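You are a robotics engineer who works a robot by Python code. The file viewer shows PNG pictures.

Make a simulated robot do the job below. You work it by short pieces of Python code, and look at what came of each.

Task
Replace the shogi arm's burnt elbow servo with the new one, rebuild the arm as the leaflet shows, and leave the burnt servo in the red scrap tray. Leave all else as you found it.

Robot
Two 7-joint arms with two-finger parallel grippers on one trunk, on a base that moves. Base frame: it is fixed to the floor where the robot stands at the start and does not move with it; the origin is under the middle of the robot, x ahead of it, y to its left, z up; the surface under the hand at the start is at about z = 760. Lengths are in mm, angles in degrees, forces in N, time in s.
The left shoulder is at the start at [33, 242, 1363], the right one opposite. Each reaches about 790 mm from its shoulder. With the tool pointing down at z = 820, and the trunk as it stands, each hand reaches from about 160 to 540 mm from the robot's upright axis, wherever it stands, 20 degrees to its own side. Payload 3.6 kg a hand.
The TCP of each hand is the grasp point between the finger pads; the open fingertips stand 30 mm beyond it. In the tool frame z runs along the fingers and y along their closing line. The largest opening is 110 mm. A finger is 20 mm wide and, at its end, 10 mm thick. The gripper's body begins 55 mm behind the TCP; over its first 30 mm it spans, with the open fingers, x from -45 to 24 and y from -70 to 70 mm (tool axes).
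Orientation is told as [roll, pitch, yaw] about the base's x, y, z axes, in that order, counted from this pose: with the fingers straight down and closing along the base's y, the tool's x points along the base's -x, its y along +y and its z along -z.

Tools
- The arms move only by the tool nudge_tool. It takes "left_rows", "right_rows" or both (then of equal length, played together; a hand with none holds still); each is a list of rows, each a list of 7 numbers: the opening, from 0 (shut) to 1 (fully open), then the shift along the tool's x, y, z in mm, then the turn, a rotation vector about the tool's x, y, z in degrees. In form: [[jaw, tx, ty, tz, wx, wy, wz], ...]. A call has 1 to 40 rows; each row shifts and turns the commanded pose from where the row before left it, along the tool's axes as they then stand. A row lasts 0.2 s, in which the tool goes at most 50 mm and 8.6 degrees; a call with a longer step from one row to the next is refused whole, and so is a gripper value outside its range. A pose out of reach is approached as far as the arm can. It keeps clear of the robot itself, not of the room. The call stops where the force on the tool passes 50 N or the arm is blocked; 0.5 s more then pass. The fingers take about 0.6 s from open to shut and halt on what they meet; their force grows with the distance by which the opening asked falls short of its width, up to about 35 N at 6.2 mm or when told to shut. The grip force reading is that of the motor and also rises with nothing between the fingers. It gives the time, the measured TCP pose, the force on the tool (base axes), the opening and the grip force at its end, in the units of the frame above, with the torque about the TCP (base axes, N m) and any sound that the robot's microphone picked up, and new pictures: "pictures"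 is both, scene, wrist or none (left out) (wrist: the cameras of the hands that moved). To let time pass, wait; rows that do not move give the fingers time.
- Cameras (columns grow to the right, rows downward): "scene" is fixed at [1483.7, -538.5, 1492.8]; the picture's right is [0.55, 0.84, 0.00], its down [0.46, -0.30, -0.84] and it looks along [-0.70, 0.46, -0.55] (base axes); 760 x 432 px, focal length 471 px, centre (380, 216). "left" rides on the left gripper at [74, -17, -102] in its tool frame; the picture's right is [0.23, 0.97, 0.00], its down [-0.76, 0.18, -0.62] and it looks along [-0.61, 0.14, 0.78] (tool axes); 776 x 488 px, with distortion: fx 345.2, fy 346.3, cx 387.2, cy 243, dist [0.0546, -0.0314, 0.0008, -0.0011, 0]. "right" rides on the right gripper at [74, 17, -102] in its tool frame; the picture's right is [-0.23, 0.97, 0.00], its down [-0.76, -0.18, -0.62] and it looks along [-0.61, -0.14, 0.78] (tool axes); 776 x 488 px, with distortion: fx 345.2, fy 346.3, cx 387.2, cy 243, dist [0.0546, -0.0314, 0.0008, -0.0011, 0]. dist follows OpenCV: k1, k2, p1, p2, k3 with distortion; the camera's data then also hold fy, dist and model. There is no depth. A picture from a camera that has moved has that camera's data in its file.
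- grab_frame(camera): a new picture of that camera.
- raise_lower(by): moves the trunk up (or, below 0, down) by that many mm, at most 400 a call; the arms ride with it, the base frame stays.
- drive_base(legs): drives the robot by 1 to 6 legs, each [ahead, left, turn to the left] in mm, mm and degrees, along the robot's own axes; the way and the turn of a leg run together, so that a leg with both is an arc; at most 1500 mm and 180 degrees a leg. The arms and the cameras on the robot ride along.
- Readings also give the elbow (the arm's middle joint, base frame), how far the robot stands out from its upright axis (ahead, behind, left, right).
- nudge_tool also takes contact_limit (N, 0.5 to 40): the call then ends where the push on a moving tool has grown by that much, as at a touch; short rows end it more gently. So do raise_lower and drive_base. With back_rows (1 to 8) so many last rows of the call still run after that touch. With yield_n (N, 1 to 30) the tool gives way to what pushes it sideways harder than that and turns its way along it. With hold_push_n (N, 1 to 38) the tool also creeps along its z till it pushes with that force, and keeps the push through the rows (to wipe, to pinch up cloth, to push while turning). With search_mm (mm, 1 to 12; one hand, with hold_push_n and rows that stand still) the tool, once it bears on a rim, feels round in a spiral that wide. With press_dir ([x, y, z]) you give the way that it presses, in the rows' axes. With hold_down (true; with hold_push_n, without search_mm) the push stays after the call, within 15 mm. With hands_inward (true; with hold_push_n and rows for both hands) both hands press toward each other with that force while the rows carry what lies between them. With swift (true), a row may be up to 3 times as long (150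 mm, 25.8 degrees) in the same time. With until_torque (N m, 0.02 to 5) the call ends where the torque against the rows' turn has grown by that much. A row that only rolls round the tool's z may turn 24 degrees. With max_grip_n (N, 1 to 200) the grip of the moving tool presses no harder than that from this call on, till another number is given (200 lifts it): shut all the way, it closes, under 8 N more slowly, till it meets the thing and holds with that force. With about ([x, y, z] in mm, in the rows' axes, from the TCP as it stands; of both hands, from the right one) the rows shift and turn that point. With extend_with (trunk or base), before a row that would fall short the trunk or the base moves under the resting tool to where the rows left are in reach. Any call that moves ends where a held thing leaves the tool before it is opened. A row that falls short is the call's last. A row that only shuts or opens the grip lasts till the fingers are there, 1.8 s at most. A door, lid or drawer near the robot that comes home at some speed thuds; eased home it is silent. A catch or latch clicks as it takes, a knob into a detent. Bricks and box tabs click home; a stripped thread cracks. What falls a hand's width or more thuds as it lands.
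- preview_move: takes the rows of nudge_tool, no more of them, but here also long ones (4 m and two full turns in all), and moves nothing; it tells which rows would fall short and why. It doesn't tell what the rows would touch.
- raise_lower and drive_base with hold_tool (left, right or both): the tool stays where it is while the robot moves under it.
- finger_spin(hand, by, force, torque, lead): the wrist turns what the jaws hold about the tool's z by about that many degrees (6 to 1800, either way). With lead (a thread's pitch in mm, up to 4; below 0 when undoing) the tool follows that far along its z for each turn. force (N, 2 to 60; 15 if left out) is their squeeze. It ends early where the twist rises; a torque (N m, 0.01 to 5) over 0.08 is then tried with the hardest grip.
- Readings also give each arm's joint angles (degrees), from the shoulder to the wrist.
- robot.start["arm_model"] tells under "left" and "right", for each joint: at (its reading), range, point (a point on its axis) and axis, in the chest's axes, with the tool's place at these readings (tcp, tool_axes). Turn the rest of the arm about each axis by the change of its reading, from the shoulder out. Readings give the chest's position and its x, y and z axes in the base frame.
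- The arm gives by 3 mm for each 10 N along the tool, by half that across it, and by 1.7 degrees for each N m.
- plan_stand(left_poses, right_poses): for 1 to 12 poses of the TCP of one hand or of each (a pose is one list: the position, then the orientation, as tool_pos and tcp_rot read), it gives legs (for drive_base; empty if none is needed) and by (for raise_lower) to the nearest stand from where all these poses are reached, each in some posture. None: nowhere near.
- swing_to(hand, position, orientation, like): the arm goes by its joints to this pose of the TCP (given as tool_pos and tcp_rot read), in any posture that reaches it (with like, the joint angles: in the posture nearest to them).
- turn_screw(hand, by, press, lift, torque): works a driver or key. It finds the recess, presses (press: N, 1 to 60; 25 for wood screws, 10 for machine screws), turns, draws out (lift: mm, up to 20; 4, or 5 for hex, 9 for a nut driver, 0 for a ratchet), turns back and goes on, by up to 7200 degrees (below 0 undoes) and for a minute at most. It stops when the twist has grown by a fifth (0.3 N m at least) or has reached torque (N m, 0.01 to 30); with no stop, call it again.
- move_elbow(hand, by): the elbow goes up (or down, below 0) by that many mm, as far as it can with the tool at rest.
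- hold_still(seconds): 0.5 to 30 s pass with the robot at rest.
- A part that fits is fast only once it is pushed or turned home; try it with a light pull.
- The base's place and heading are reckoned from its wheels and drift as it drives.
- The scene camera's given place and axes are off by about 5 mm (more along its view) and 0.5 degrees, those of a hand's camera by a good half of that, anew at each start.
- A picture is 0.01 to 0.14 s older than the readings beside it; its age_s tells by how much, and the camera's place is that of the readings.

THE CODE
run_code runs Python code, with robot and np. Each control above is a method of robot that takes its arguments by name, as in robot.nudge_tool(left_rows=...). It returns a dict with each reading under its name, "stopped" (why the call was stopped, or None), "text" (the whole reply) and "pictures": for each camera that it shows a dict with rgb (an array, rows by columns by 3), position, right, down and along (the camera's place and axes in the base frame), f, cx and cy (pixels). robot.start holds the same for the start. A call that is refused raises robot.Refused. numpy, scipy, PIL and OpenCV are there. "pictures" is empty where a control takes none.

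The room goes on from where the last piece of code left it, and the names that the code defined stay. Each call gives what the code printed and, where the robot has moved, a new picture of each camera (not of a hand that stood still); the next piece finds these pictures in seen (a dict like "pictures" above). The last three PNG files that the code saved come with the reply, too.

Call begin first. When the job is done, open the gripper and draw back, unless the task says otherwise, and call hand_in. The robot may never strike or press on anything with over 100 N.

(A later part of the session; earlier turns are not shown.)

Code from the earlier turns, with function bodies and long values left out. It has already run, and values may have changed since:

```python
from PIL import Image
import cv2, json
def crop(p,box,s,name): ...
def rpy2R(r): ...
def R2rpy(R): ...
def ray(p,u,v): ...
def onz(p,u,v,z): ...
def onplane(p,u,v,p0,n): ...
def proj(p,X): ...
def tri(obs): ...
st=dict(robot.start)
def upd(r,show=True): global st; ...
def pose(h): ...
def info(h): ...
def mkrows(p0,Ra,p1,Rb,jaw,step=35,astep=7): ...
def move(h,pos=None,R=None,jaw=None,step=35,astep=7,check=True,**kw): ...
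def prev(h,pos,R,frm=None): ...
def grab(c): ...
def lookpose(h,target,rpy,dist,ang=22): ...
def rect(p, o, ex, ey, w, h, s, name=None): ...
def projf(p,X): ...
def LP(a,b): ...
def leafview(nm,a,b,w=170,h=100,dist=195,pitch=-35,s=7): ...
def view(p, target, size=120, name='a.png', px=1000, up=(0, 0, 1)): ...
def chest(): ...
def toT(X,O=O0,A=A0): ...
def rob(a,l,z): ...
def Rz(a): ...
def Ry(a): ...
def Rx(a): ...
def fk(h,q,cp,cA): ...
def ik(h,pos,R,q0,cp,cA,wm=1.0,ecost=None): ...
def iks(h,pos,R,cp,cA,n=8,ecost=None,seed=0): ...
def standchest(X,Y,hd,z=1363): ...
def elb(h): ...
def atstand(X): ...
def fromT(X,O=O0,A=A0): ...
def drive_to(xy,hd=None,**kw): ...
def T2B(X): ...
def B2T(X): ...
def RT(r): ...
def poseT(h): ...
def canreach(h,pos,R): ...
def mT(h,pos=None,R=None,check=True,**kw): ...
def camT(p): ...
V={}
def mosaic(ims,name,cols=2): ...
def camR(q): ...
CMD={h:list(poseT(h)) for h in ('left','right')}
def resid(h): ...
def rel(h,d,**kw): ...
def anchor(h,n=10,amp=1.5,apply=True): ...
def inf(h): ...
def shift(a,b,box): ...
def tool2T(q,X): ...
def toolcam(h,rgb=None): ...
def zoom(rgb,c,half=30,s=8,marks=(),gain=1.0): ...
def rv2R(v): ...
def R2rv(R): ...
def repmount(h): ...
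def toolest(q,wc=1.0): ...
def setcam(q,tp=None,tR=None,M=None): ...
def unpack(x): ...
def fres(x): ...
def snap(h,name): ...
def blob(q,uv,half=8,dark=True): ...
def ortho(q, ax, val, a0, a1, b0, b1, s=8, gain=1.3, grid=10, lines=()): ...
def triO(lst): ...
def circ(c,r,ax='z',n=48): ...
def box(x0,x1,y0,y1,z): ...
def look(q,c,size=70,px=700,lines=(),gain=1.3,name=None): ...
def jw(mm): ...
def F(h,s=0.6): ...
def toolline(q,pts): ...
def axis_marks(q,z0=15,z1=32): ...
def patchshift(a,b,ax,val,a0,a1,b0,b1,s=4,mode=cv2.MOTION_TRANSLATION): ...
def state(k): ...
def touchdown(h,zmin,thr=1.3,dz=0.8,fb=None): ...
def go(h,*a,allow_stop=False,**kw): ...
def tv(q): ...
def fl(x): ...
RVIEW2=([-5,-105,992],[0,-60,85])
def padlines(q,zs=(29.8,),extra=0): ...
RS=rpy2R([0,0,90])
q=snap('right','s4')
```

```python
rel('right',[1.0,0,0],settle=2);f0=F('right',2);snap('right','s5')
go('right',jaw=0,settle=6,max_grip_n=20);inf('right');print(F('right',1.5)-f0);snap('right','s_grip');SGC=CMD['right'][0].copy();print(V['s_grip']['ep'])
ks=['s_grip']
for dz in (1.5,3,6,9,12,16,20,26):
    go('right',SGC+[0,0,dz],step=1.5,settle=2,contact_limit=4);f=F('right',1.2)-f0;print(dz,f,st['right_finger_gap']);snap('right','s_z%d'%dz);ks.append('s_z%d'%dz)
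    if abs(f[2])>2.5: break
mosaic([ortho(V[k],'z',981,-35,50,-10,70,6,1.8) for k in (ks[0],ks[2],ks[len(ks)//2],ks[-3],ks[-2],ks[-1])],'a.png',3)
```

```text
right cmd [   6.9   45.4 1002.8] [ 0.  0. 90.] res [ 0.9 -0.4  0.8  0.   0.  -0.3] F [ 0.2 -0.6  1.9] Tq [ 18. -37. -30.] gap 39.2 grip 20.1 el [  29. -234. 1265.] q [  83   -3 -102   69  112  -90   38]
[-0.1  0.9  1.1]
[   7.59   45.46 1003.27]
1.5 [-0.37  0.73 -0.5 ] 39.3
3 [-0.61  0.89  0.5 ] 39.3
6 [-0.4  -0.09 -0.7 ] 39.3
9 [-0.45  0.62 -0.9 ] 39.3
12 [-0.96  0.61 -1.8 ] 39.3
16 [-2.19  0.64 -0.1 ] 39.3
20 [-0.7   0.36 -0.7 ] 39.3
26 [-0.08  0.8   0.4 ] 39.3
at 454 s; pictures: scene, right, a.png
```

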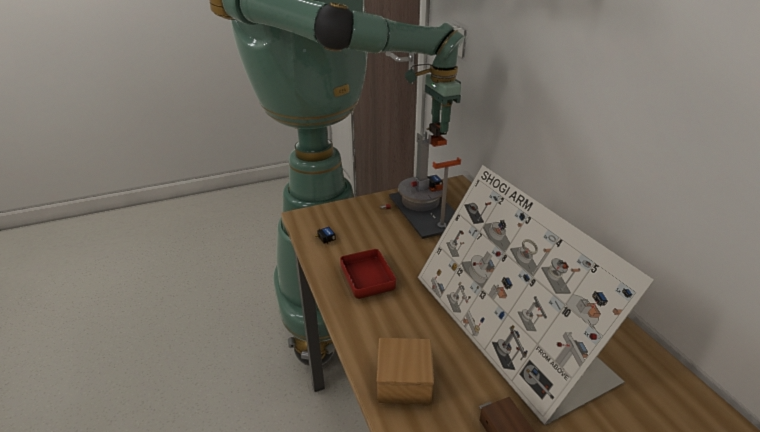

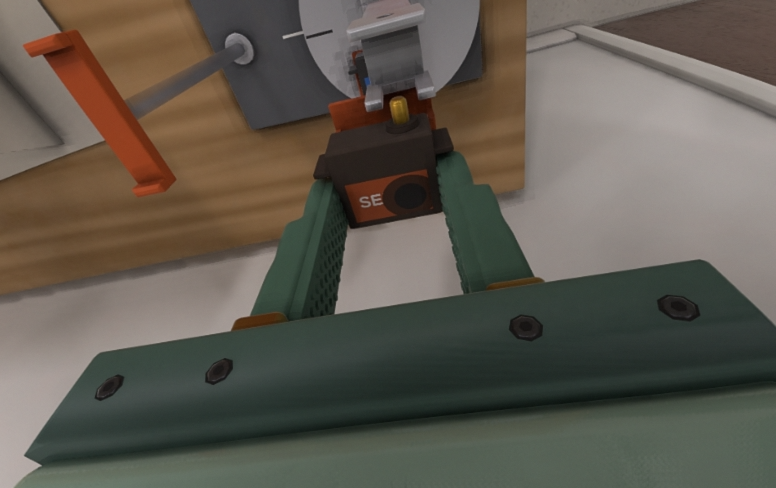

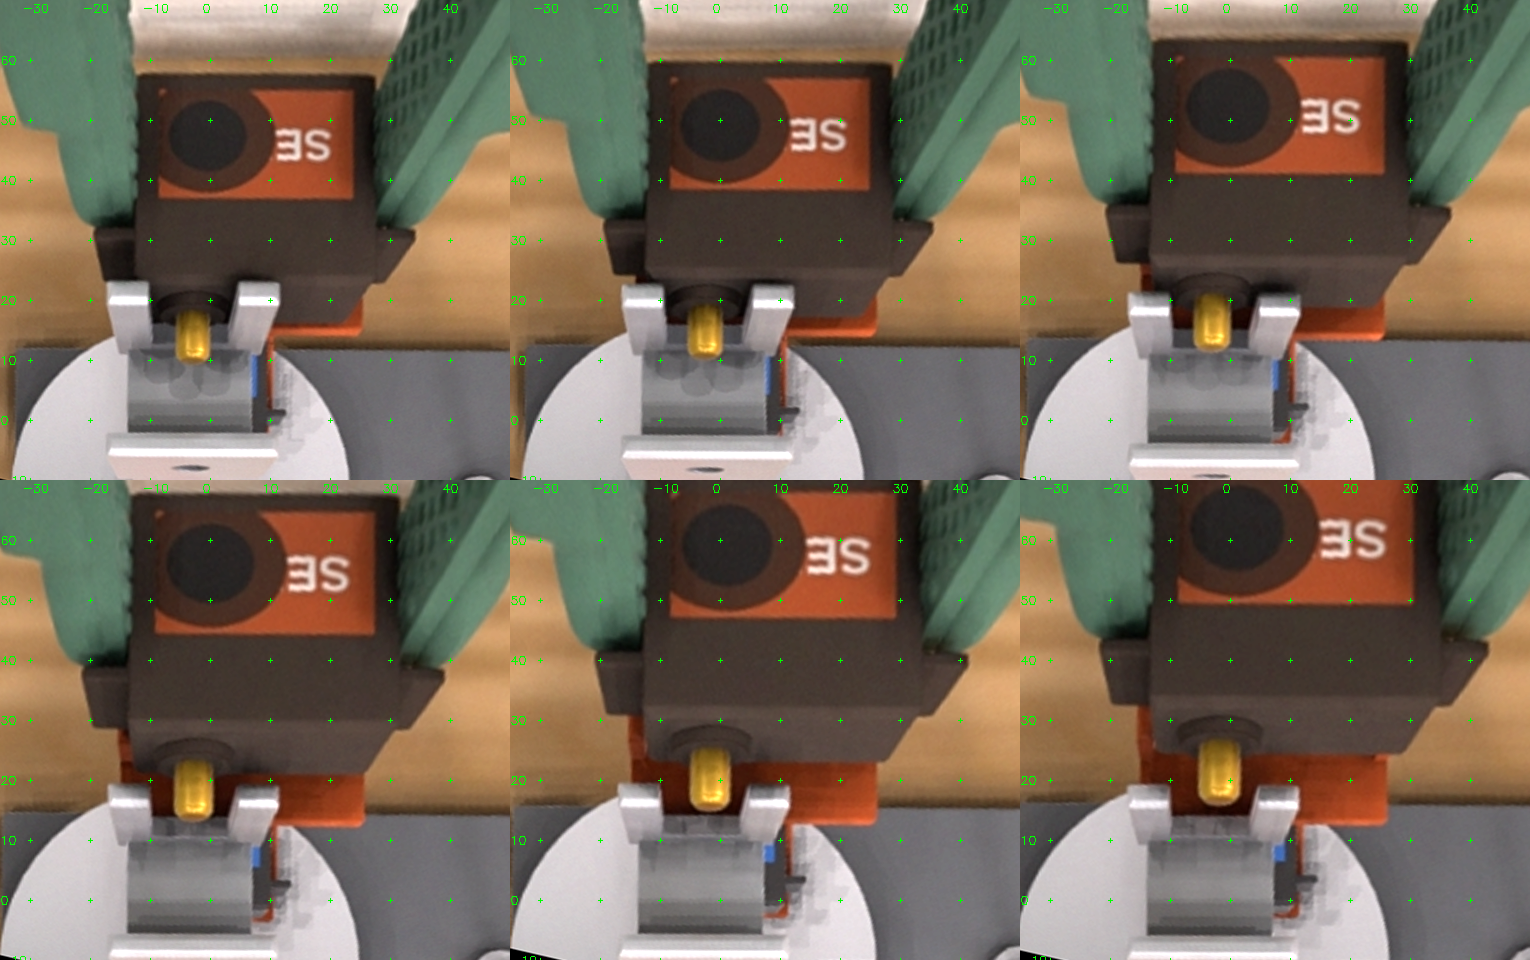

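```python
go('right',SGC+[0,0,45],step=8);go('right',[20,-60,1048],step=15);go('right',[110,-200,980],step=18);inf('right')
go('right',[120,-200,830],step=18);go('right',[120,-200,806],step=8,settle=2,contact_limit=5);inf('right')
print(touchdown('right',798.5,thr=1.5));snap('right','old_down')
go('right',jaw=jw(56),settle=4);rel('right',[0,0,45],step=12,settle=2);q=snap('right','old_table');inf('right')
```

```text
right cmd [ 110. -200.  980.] [ 0.  0. 90.] res [ 0.3 -0.7 -0.4  0.   0.  -0.3] F [ 0.7 -0.3 -1. ] Tq [ -2.  10. -20.] gap 39.3 grip 19.8 el [  82. -470. 1268.] q [  81   43 -103  102  101  -85   25]
right cmd [ 120. -200.  806.] [ 0.  0. 90.] res [ 2.5  0.5 -0.5  0.   0.  -0.3] F [-0.3  0.4 -0.6] Tq [ 38. -33. -20.] gap 39.3 grip 20.0 el [  52. -425. 1170.] q [  62   30 -104   73   87  -64    7]
  z 805.2 [ 1.23 -0.03 -0.2 ]
  z 804.4 [ 0.77 -0.75  1.4 ]
  z 803.6 [ 0.52 -1.01  1.2 ]
  z 802.8 [1.17 0.26 0.9 ]
  z 802.0 [ 1.35 -0.11  1.4 ]
  z 801.2 [ 0.55 -0.18  3.4 ]
True
right cmd [ 120.  -200.   846.2] [ 0.  0. 90.] res [ 0.8 -1.  -1.3  0.   0.1 -0.3] F [-0.1 -0.1  0.3] Tq [  2. -10.   0.] gap 56.2 grip 0.0 el [  64. -438. 1192.] q [  66   34 -103   82   88  -70   12]
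at 476 s; pictures: scene, right
```

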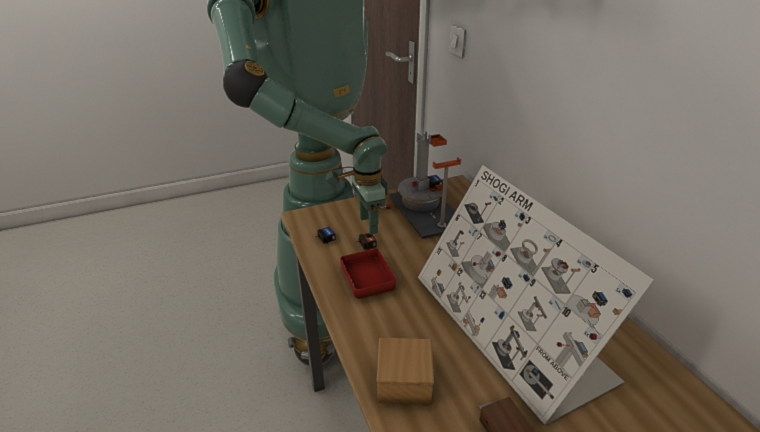

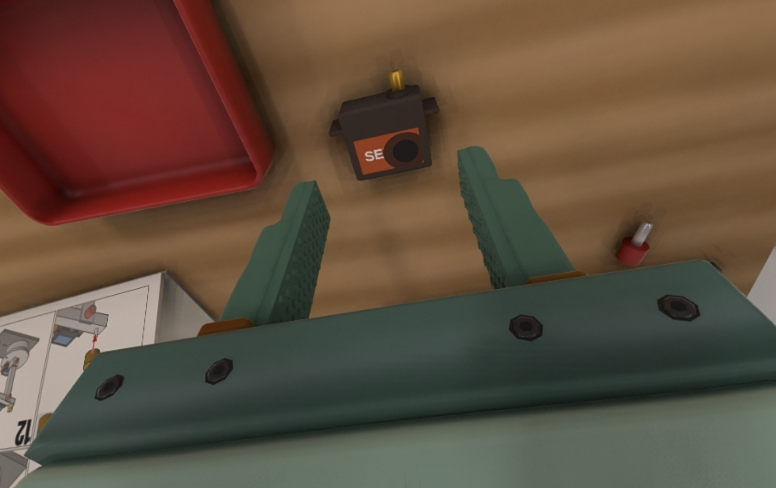

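```python
go('right',[60,-150,1040],step=30);go('right',[7,45,1045],step=25,settle=3);q=snap('right','cradle0');inf('right')
mosaic([ortho(q,'z',971,-35,50,-15,70,9,1.6),ortho(q,'z',983,-35,50,-15,70,9,1.6)],'a.png')
go('right',[40,-150,1040],step=30);go('right',[55,-290,860],[0,0,80],step=30,settle=3);q=snap('right','new0');inf('right')
Image.fromarray(ortho(q,'z',780,10,100,-345,-255,10,1.6)).save('b.png')
```

```text
right cmd [   7.   45. 1045.] [ 0.  0. 90.] res [-2.   0.3 -2.2  0.   0.1 -0.2] F [ 0.  -0.2 -0.5] Tq [-45.  21.  20.] gap 56.2 grip 0.1 el [  39. -238. 1290.] q [  88   -2 -100   73  116  -94   41]
right cmd [  55. -290.  860.] [ 0.  0. 80.] res [-0.3 -2.   0.  -0.1  0.2  0.2] F [0.5 0.2 0.3] Tq [-14.  17.   0.] gap 56.2 grip 0.0 el [  49. -531. 1213.] q [  66   52 -110  106   77  -68   33]
at 485 s; pictures: scene, right, a.png, b.png
```

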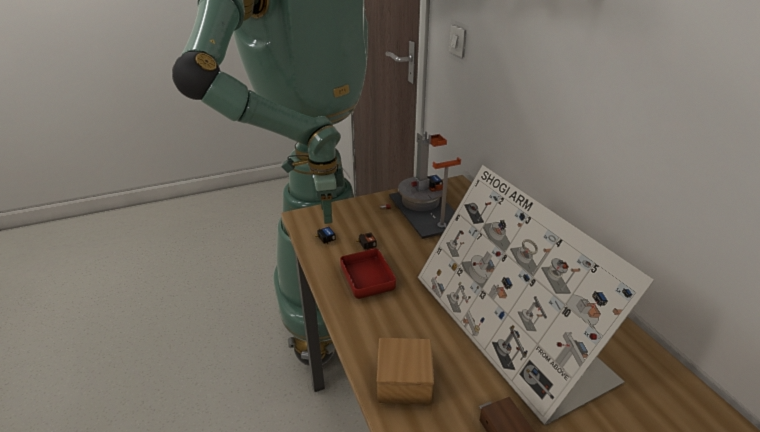

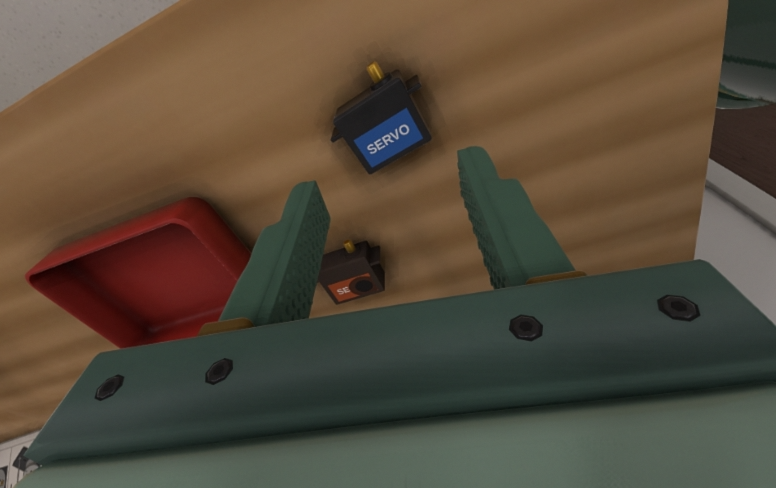

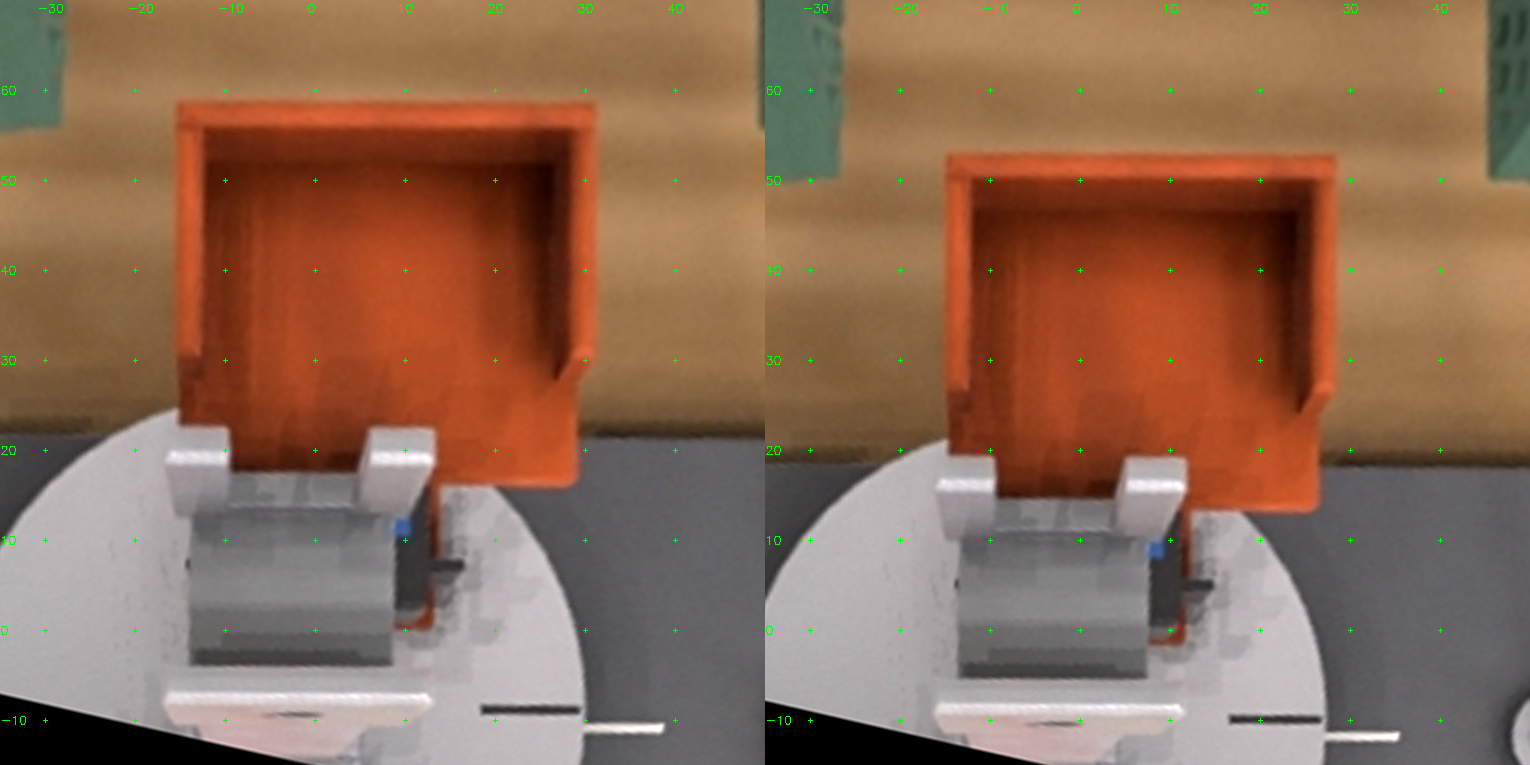

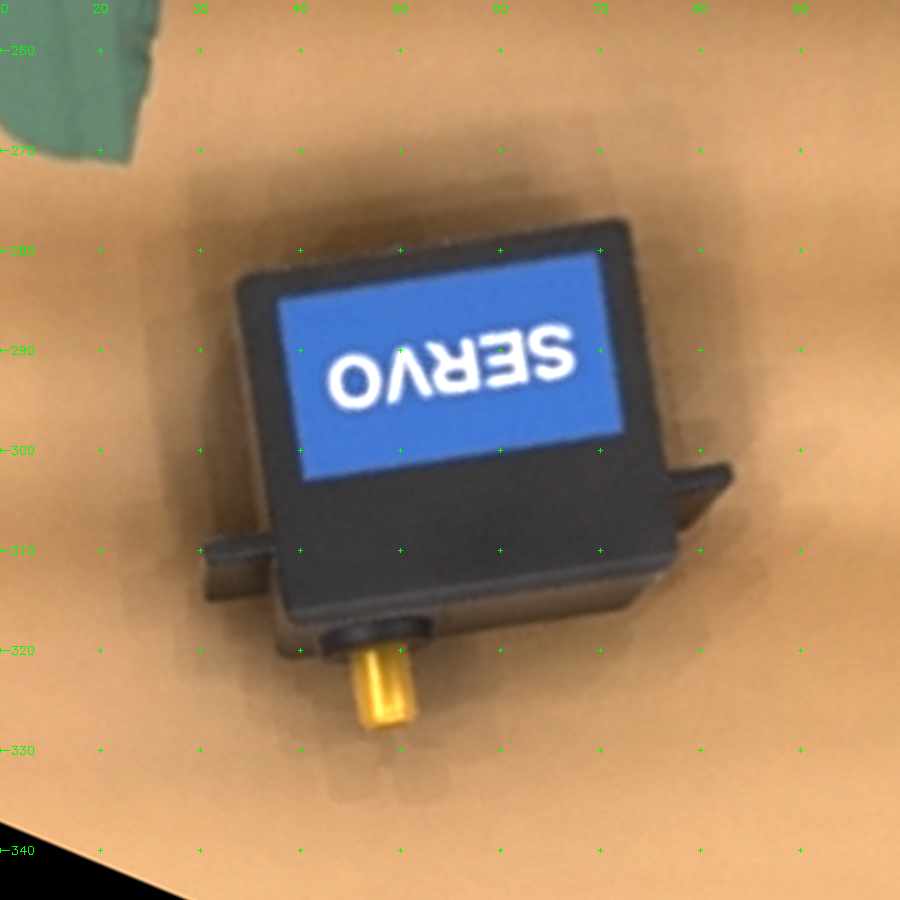

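```python
def labelfit(q,zpl,c,blue=True,size=30,s=10):
    im=rect(q,np.array([c[0]-size,c[1]-size,zpl]),np.array([1.,0,0]),np.array([0,1.,0]),2*size,2*size,s).astype(float)
    d=(im[...,2]-im[...,0]) if blue else (im[...,0]-im[...,2])
    m=(d>np.percentile(d[250:350,200:400],80)*0.5).astype(np.uint8)
    m=cv2.morphologyEx(m,cv2.MORPH_OPEN,np.ones((7,7),np.uint8))
    cs,_=cv2.findContours(m,cv2.RETR_EXTERNAL,cv2.CHAIN_APPROX_NONE);cn=max(cs,key=cv2.contourArea)
    (x,y),(w,h),a=cv2.minAreaRect(cn)
    if w<h: w,h,a=h,w,a-90
    a=(a+90)%180-90
    Mo=cv2.moments(cn)
    return np.array([c[0]-size+Mo['m10']/Mo['m00']/s,c[1]-size+Mo['m01']/Mo['m00']/s]),round(w/s,1),round(h/s,1),round(a,2)
print(labelfit(q,780,[55,-292]))
go('right',[55.1,-291.5,820],[0,0,98.5],jaw=jw(52),step=12,settle=3,contact_limit=4);q=snap('right','new1');inf('right');lf=labelfit(q,780,[55,-292]);print(lf,q['ep'],R2rpy(q['eR']))
d=np.r_[lf[0]-q['ep'][:2],0]-Rz(8.5)@[0,0.45,0]
go('right',CMD['right'][0]+d+[0,0,802.3-820],jaw=jw(48),step=5,settle=3,contact_limit=3);q=snap('right','new2');inf('right');lf=labelfit(q,780,[55,-292]);print(lf,q['ep'],R2rpy(q['eR']))
Image.fromarray(ortho(q,'z',780,10,100,-345,-255,10,1.6)).save('b.png')
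```

```text
(array([  55.  , -291.59]), 32.5, 18.4, 8.64)
right cmd [  55.1 -291.5  820. ] [ 0.   0.  98.5] res [-1.3 -1.1 -1.4 -0.1 -0.1 -0.1] F [ 0.2  0.5 -0.2] Tq [10.  2. 30.] gap 51.9 grip 0.0 el [  50. -515. 1199.] q [  63   48 -113   99   72  -61   14]
(array([  54.95, -291.97]), 32.5, 18.4, 8.53) [  54.1 -292.6  819.3] [-0.06  0.09 98.42]
right cmd [  56.01 -291.32  802.3 ] [ 0.   0.  98.5] res [-0.1 -0.5 -0.6 -0.1 -0.  -0.1] F [0.3 0.2 1. ] Tq [ 33.  38. -20.] gap 47.8 grip 0.0 el [  47. -506. 1189.] q [  61   46 -112   96   72  -59   12]
(array([  55.17, -291.26]), 32.5, 18.4, 8.84) [  55.73 -291.87  802.1 ] [-0.04  0.09 98.42]
at 489 s; pictures: scene, right, b.png
```

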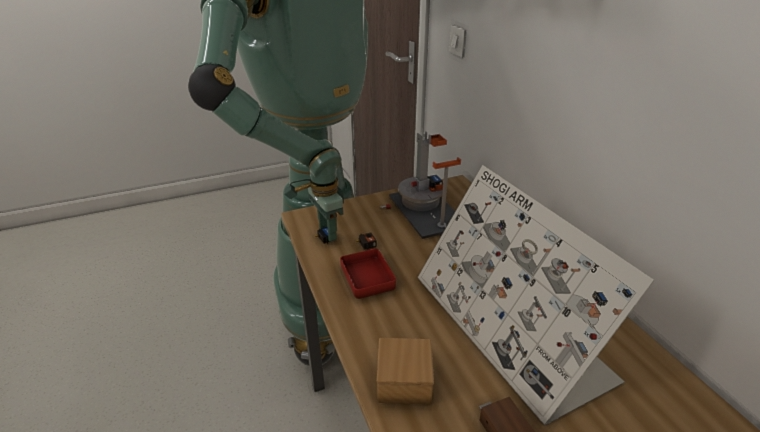

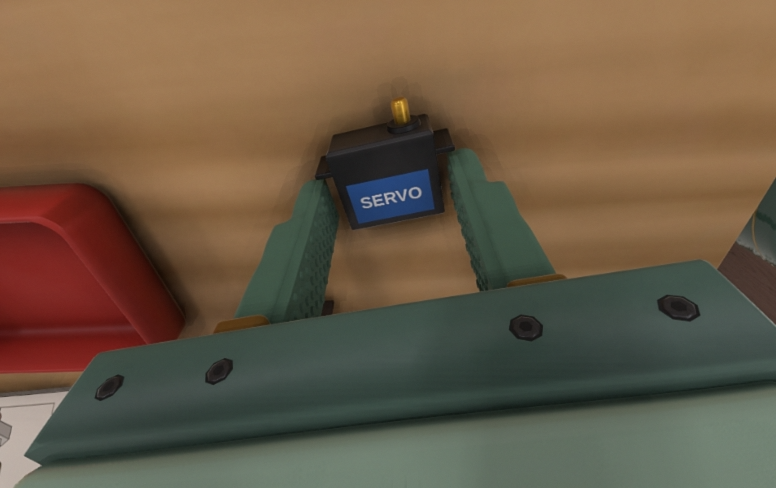

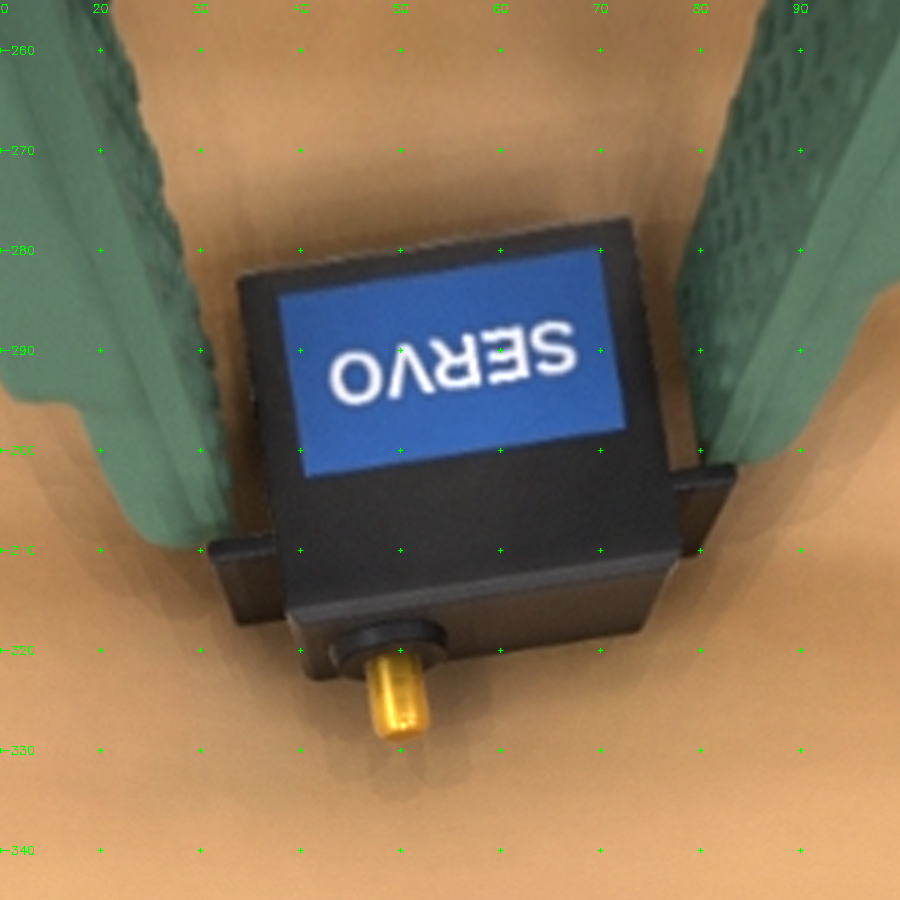

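```python
rel('right',[-0.3,0,0.3],settle=1)
go('right',jaw=0,settle=6,max_grip_n=20);inf('right');snap('right','new_grip')
rel('right',[0,0,30],step=6,settle=2);snap('right','new_up')
go('right',[40,-220,1000],[0,0,94],step=18);go('right',[10,-60,1048],[0,0,90],step=18);go('right',SGC+[0,-3.5,45],step=15)
go('right',SGC+[0,-3.5,28],step=6,settle=3,contact_limit=3);q=snap('right','n_z28');inf('right');print(q['ep'],R2rpy(q['eR']))
def inhand(q,zt,blue=True):
    # label in a frame where the tool sits at the origin with yaw 90
    t=setcam(dict(q),np.array([0,0,1000.]),rpy2R([0,0,90]));return t
for k in ('new_grip','new_up','n_z28'): print(labelfit(inhand(V[k],0),977.7,[0,0]))
mosaic([ortho(inhand(V['s_z26'],0),'z',977.7,-35,35,-45,20,9,1.8),ortho(inhand(q,0),'z',977.7,-35,35,-45,20,9,1.8),ortho(V['s_grip'],'z',983,-30,40,-15,50,9,1.8),ortho(q,'z',983,-30,40,-15,50,9,1.8)],'a.png')
```

```text
right cmd [  55.71 -291.32  802.6 ] [ 0.   0.  98.5] res [ 0.  -0.5 -0.4 -0.1 -0.  -0.1] F [0.3 0.1 0.3] Tq [ 24. -15.  30.] gap 39.0 grip 19.9 el [  47. -506. 1189.] q [  61   46 -112   96   72  -59   12]
right cmd [   6.9   41.9 1030.8] [ 0.  0. 90.] res [-0.8 -2.3 -1.6  0.2 -0.2 -0.2] F [-0.5 -0.6  0.1] Tq [ -8. -12. -40.] gap 39.0 grip 20.7 el [  38. -243. 1285.] q [  87   -1 -102   73  115  -92   40]
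[   6.61   40.84 1030.2 ] [-0.13 -0.1  89.9 ]
(array([0.02, 0.23]), 32.2, 18.3, 0.0)
(array([0.03, 0.23]), 32.2, 18.3, 0.0)
(array([-0.05,  0.26]), 32.2, 18.2, 0.0)
at 502 s; pictures: scene, right, a.png
```

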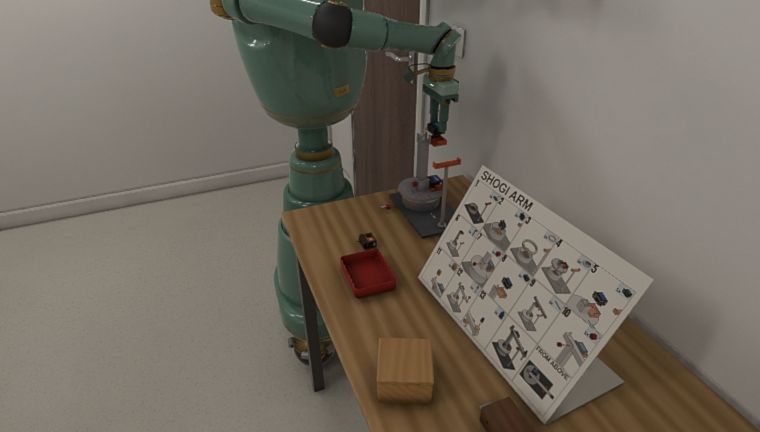

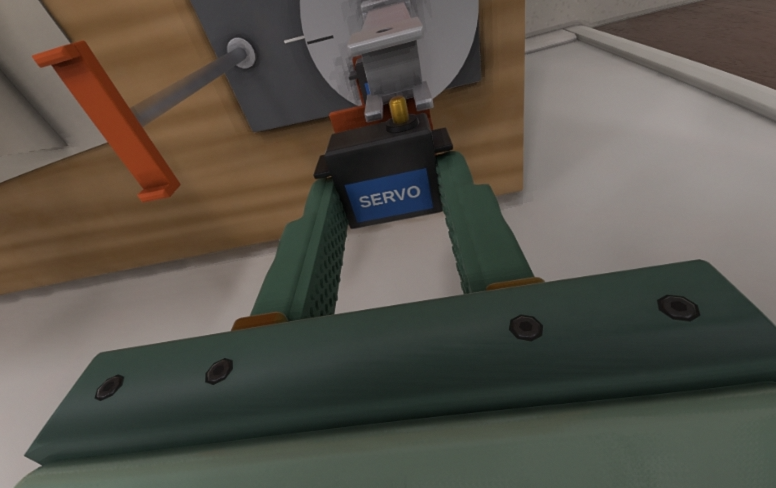

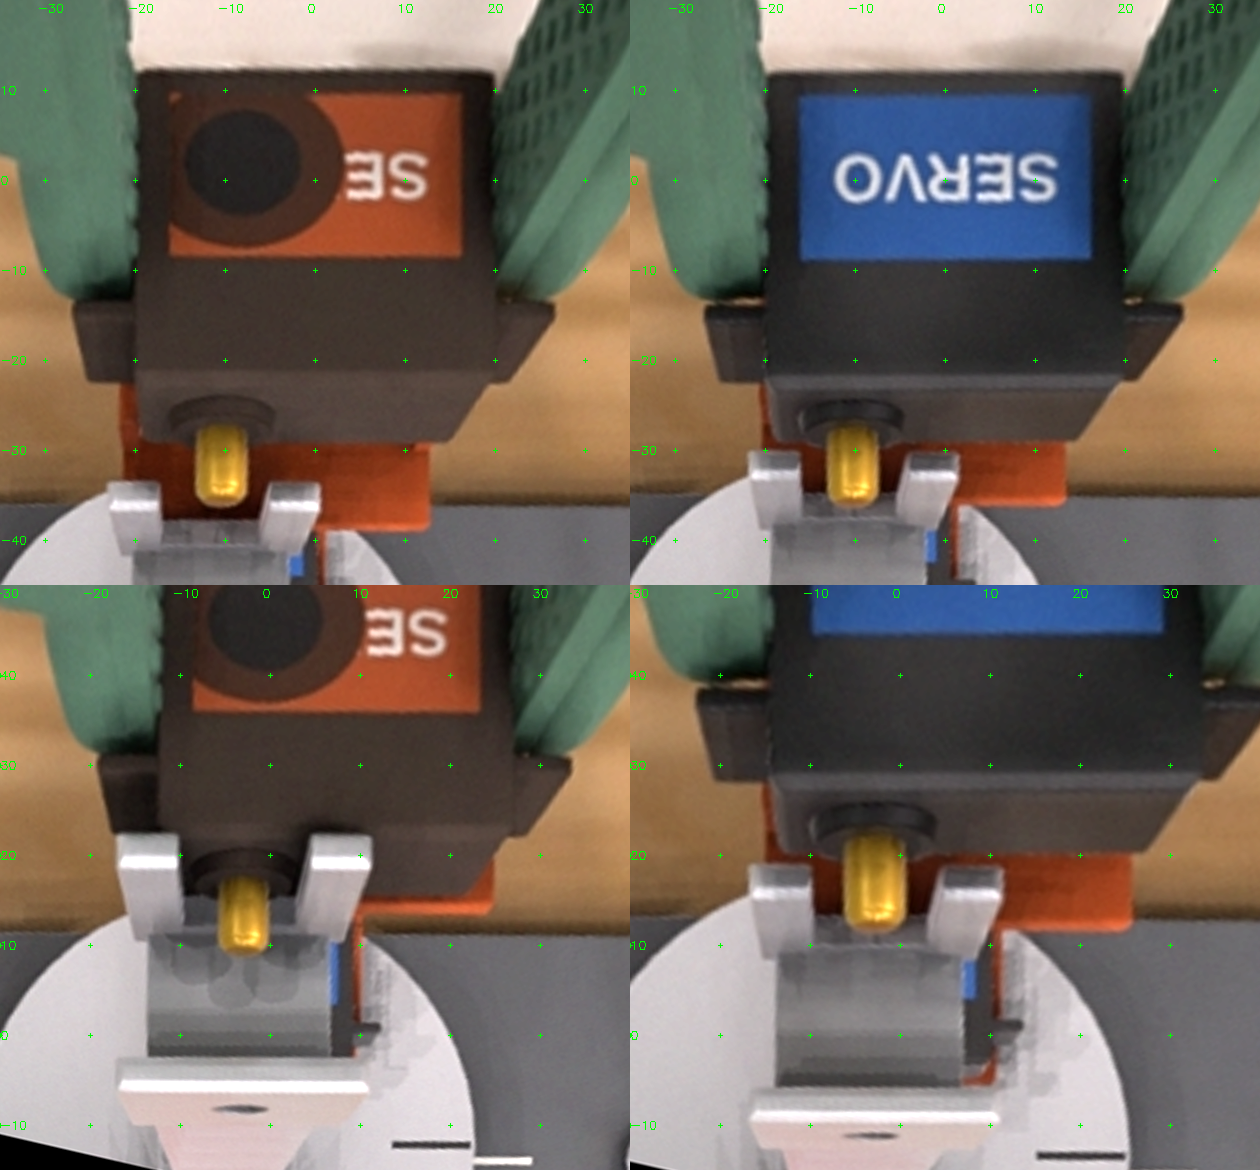

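```python
def tmatch(a,b,ax,val,a0,a1,b0,b1,rng=6,s=8,guess=(0,0)):
    E=np.eye(3);ia,ib,ic={'z':(0,1,2),'y':(0,2,1),'x':(1,2,0)}[ax]
    g=lambda q,o0,o1,m:cv2.GaussianBlur(cv2.cvtColor(rect(q,E[ia]*(a0-m+o0)+E[ib]*(b0-m+o1)+E[ic]*val,E[ia],E[ib],a1-a0+2*m,b1-b0+2*m,s),cv2.COLOR_RGB2GRAY).astype(np.float32),(0,0),1.5)
    m=cv2.matchTemplate(g(b,*guess,rng),g(a,0,0,0),cv2.TM_CCOEFF_NORMED);_,mx,_,(u,v)=cv2.minMaxLoc(m)
    return np.array([u/s-rng+guess[0],v/s-rng+guess[1]]),round(mx,2)
def servoerr(q):
    r=V['s_grip'];d1,c1=tmatch(r,q,'z',983,-20,14,-8,-1.5,guess=(0,-2));d2,c2=tmatch(r,q,'z',983,3.5,12.5,15,23.5,guess=(0,-2));d3,c3=tmatch(r,q,'z',983,-18.5,-9,15,23.5,guess=(0,-2))
    t=(q['ep']-r['ep'])[:2];e=np.array([d1-t,d2-t,d3-t])+[0,0.25]
    print('   err cheek/prongs',e.ravel(),c1,c2,c3,'lean',d1);return np.median(e,0)
e=servoerr(q)
for dz in (28,24,18,13):
    go('right',np.r_[CMD['right'][0][:2]+np.clip(e,-1.5,1.5)*0.8,SGC[2]+dz],step=2,settle=3,contact_limit=3);q=snap('right','n_z%d'%dz);print(dz,CMD['right'][0],q['ep'],F('right',1));e=servoerr(q)
mosaic([ortho(V['s_grip'],'z',983,-30,40,-15,50,9,1.8),ortho(q,'z',983,-30,40,-15,50,9,1.8),ortho(V['s_z12'],'z',971,-30,40,5,70,9,2),ortho(q,'z',971,-30,40,5,70,9,2)],'a.png')
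```

```text
err cheek/prongs [1.11 1.5  0.99 1.12 1.36 1.37] 0.98 0.83 0.75 lean [ 0.12 -3.38]
28 [   7.79   43.   1030.8 ] [   8.18   42.23 1030.77] [-0.1  -0.02  0.  ]
   err cheek/prongs [-0.09 -0.4  -0.21 -0.9   0.29 -0.52] 0.97 0.86 0.8 lean [ 0.5  -3.88]
24 [   7.72   42.58 1026.8 ] [   7.58   42.07 1026.73] [ 0.31 -0.96 -1.5 ]
   err cheek/prongs [ 0.14  0.02  0.01 -0.36  0.39 -0.11] 0.98 0.84 0.79 lean [ 0.12 -3.62]
18 [   7.83   42.49 1020.8 ] [   8.06   42.34 1020.67] [-0.65  0.17 -0.8 ]
   err cheek/prongs [ 0.28  0.49 -0.1  -0.13  0.4   0.12] 0.98 0.83 0.81 lean [ 0.75 -2.88]
13 [   8.05   42.59 1015.8 ] [   8.59   41.72 1015.5 ] [ 0.7  -0.87 -0.1 ]
   err cheek/prongs [-0.12  0.49 -0.37 -0.01 -0.12  0.24] 0.98 0.88 0.88 lean [ 0.88 -3.5 ]
at 511 s; pictures: scene, right, a.png
```

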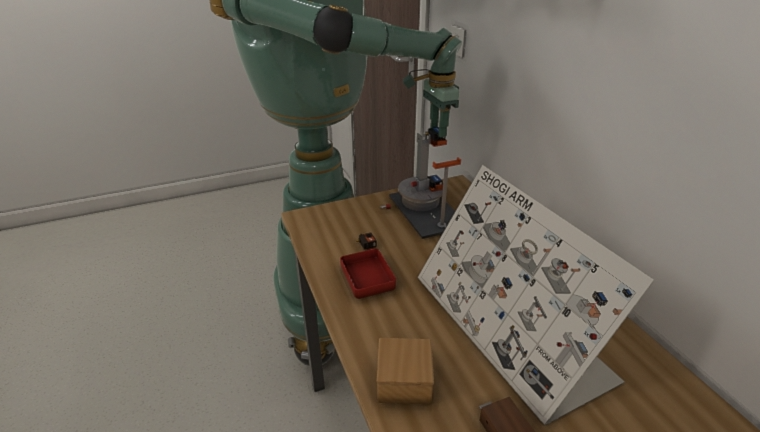

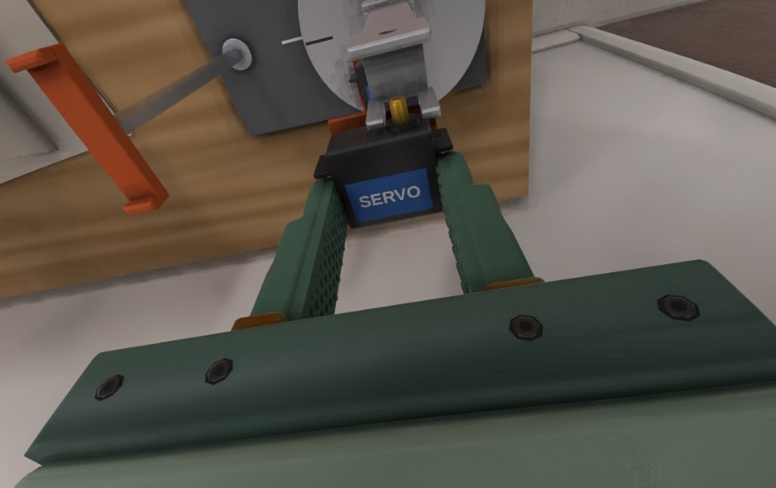

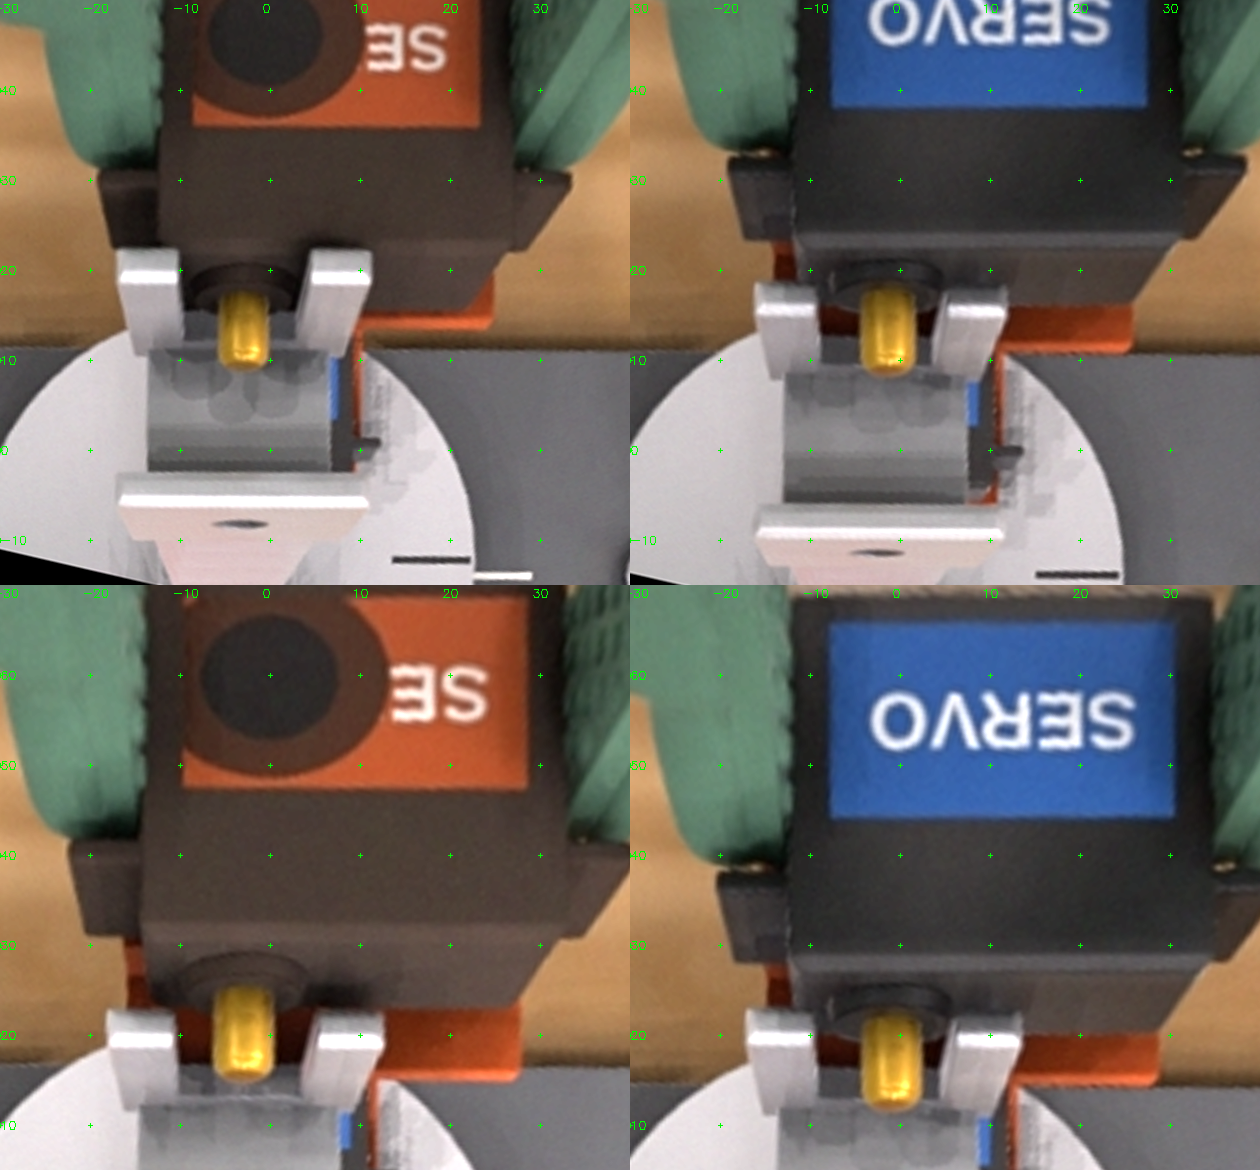

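```python
fb=F('right',2.5);e=np.array([-0.1,0.3])
for dz in (11.5,10,9,8,7,5.5,4,2.5,1.2,0.4,-0.4,-1.2):
    go('right',np.r_[CMD['right'][0][:2]+np.clip(e,-1,1)*0.6,SGC[2]+dz],step=2,settle=2,contact_limit=5);f=F('right',1.2)-fb;q=snap('right','n_in');print(dz,CMD['right'][0],q['ep'],f);e=servoerr(q)
    if f[2]>2.2: break
mosaic([ortho(V['s_grip'],'z',981,-30,40,-15,65,9,1.8),ortho(q,'z',981,-30,40,-15,65,9,1.8)],'a.png')
```

```text
11.5 [   7.99   42.77 1014.3 ] [   8.12   41.96 1013.93] [-0.46 -0.72 -0.1 ]
   err cheek/prongs [-0.15  0.5  -0.28  0.   -0.03  0.38] 0.98 0.9 0.9 lean [ 0.38 -3.25]
10 [   7.9    42.99 1012.8 ] [   7.55   42.02 1012.3 ] [-0.06 -0.22 -0.8 ]
   err cheek/prongs [ 0.05 -0.18 -0.08 -0.56  0.17 -0.31] 0.99 0.94 0.91 lean [ 0.   -3.88]
9 [   7.93   42.81 1011.8 ] [   7.64   42.04 1011.33] [-0.37 -0.18 -0.6 ]
   err cheek/prongs [ 0.08  0.42 -0.05  0.04  0.2   0.29] 0.99 0.93 0.92 lean [ 0.12 -3.25]
8 [   7.98   42.99 1010.8 ] [   7.69   42.89 1010.73] [ 0.22  0.87 -0.7 ]
   err cheek/prongs [ 0.03  0.19  0.03 -0.18  0.16  0.07] 0.99 0.95 0.93 lean [ 0.12 -2.62]
7 [   7.99   43.03 1009.8 ] [   7.71   42.5  1009.27] [-0.95  0.1  -1.2 ]
   err cheek/prongs [ 0.    0.08  0.   -0.17  0.13  0.08] 0.99 0.97 0.95 lean [ 0.12 -3.12]
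5.5 [   8.     43.08 1008.3 ] [   8.02   42.85 1007.8 ] [-1.52  0.38 -0.1 ]
   err cheek/prongs [-0.05  0.23 -0.05 -0.02  0.08  0.23] 0.99 0.99 0.96 lean [ 0.38 -2.62]
4 [   7.97   43.21 1006.8 ] [   7.89   41.85 1006.9 ] [-0.49 -0.11 -0.2 ]
   err cheek/prongs [-0.05  0.23  0.07  0.11  0.2   0.23] 0.99 0.99 0.97 lean [ 0.25 -3.62]
2.5 [   8.01   43.35 1005.3 ] [   7.97   43.04 1004.13] [-0.8  -0.58 -1.  ]
   err cheek/prongs [ 0.13  0.05  0.   -0.2   0.38 -0.2 ] 0.99 0.99 0.98 lean [ 0.5  -2.62]
1.2 [   8.09   43.23 1004.  ] [   8.05   42.6  1003.9 ] [ 0.02  0.82 -1.  ]
   err cheek/prongs [0.55 0.23 0.67 0.23 0.8  0.23] 0.99 1.0 0.99 lean [ 1.   -2.88]
0.4 [   8.49   43.37 1003.2 ] [   8.08   42.49 1003.5 ] [-0.5  0.4  0.7]
   err cheek/prongs [0.14 0.22 0.27 0.1  0.39 0.1 ] 0.99 1.0 0.99 lean [ 0.62 -3.  ]
-0.4 [   8.65   43.43 1002.4 ] [   8.67   43.03 1003.33] [-0.26  0.25  4.2 ]
   err cheek/prongs [0.05 0.18 0.05 0.18 0.18 0.18] 0.99 1.0 0.99 lean [ 1.12 -2.5 ]
at 536 s; pictures: scene, right, a.png
```

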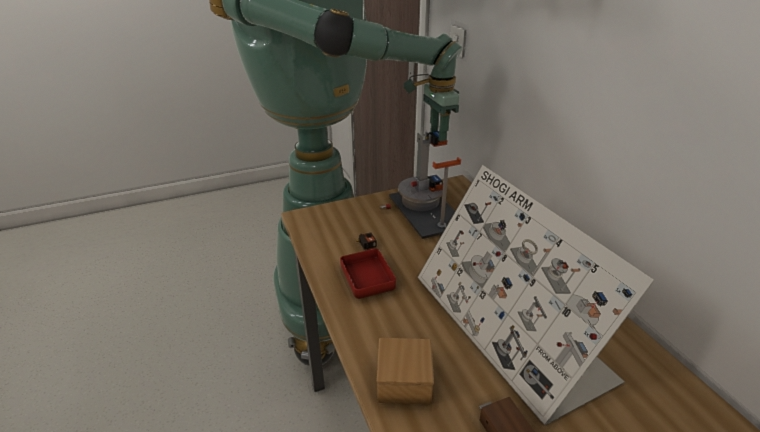

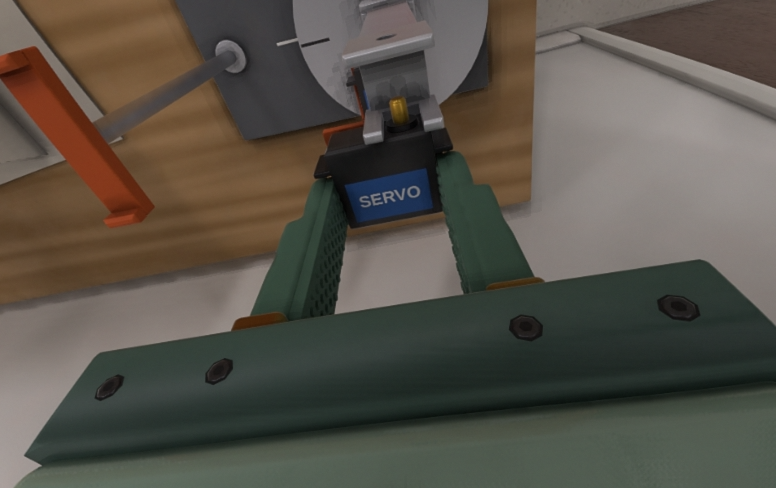

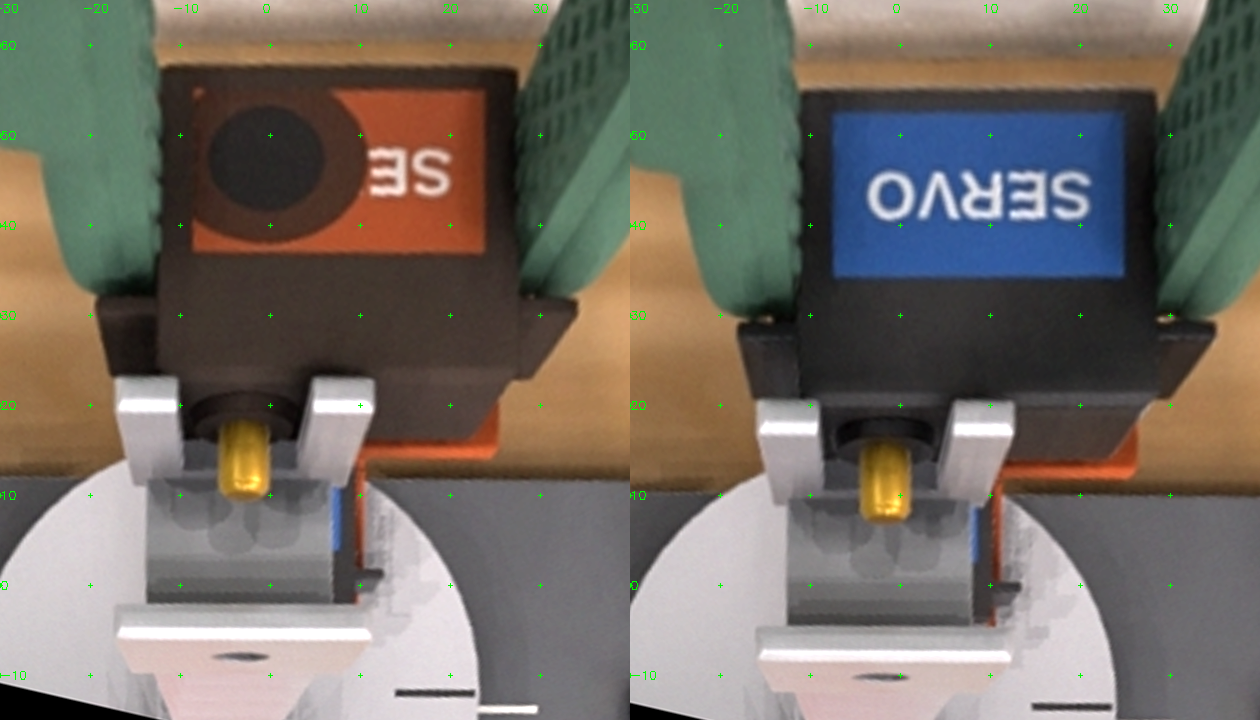

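```python
rel('right',[0,0,0.7],settle=2);print(F('right',1)-fb)
go('right',jaw=jw(52),settle=5);snap('right','n_rel')
rel('right',[0,0,20],step=5,contact_limit=3);go('right',[8,45,1050],RS,jaw=1,step=10,settle=3);snap('right','n1')
go('right',[8,0,1055],settle=3);snap('right','n0')
go('right',[0,-110,1030],[0,-35,88]);go('right',*RVIEW2,settle=3);snap('right','n_side');inf('right')
mosaic([ortho(V['s1'],'z',981,-35,45,-15,65,8,1.8),ortho(V['n1'],'z',981,-35,45,-15,65,8,1.8),ortho(V['rf_z34'],'y',-9,-40,40,940,1000,8,1.5),ortho(V['n_side'],'y',-9,-40,40,940,1000,8,1.5)],'a.png')
```

```text
[-0.58  0.28  1.1 ]
right cmd [  -5. -105.  992.] [  0. -60.  85.] res [ 0.8 -0.9 -0.3 -0.  -0.3 -0.2] F [0.2 0.  0.8] Tq [ 37.  18. -30.] gap 110.0 grip 0.1 el [   8. -552. 1159.] q [ 43  51 -83 122  19 -28  47]
at 546 s; pictures: scene, right, a.png
```

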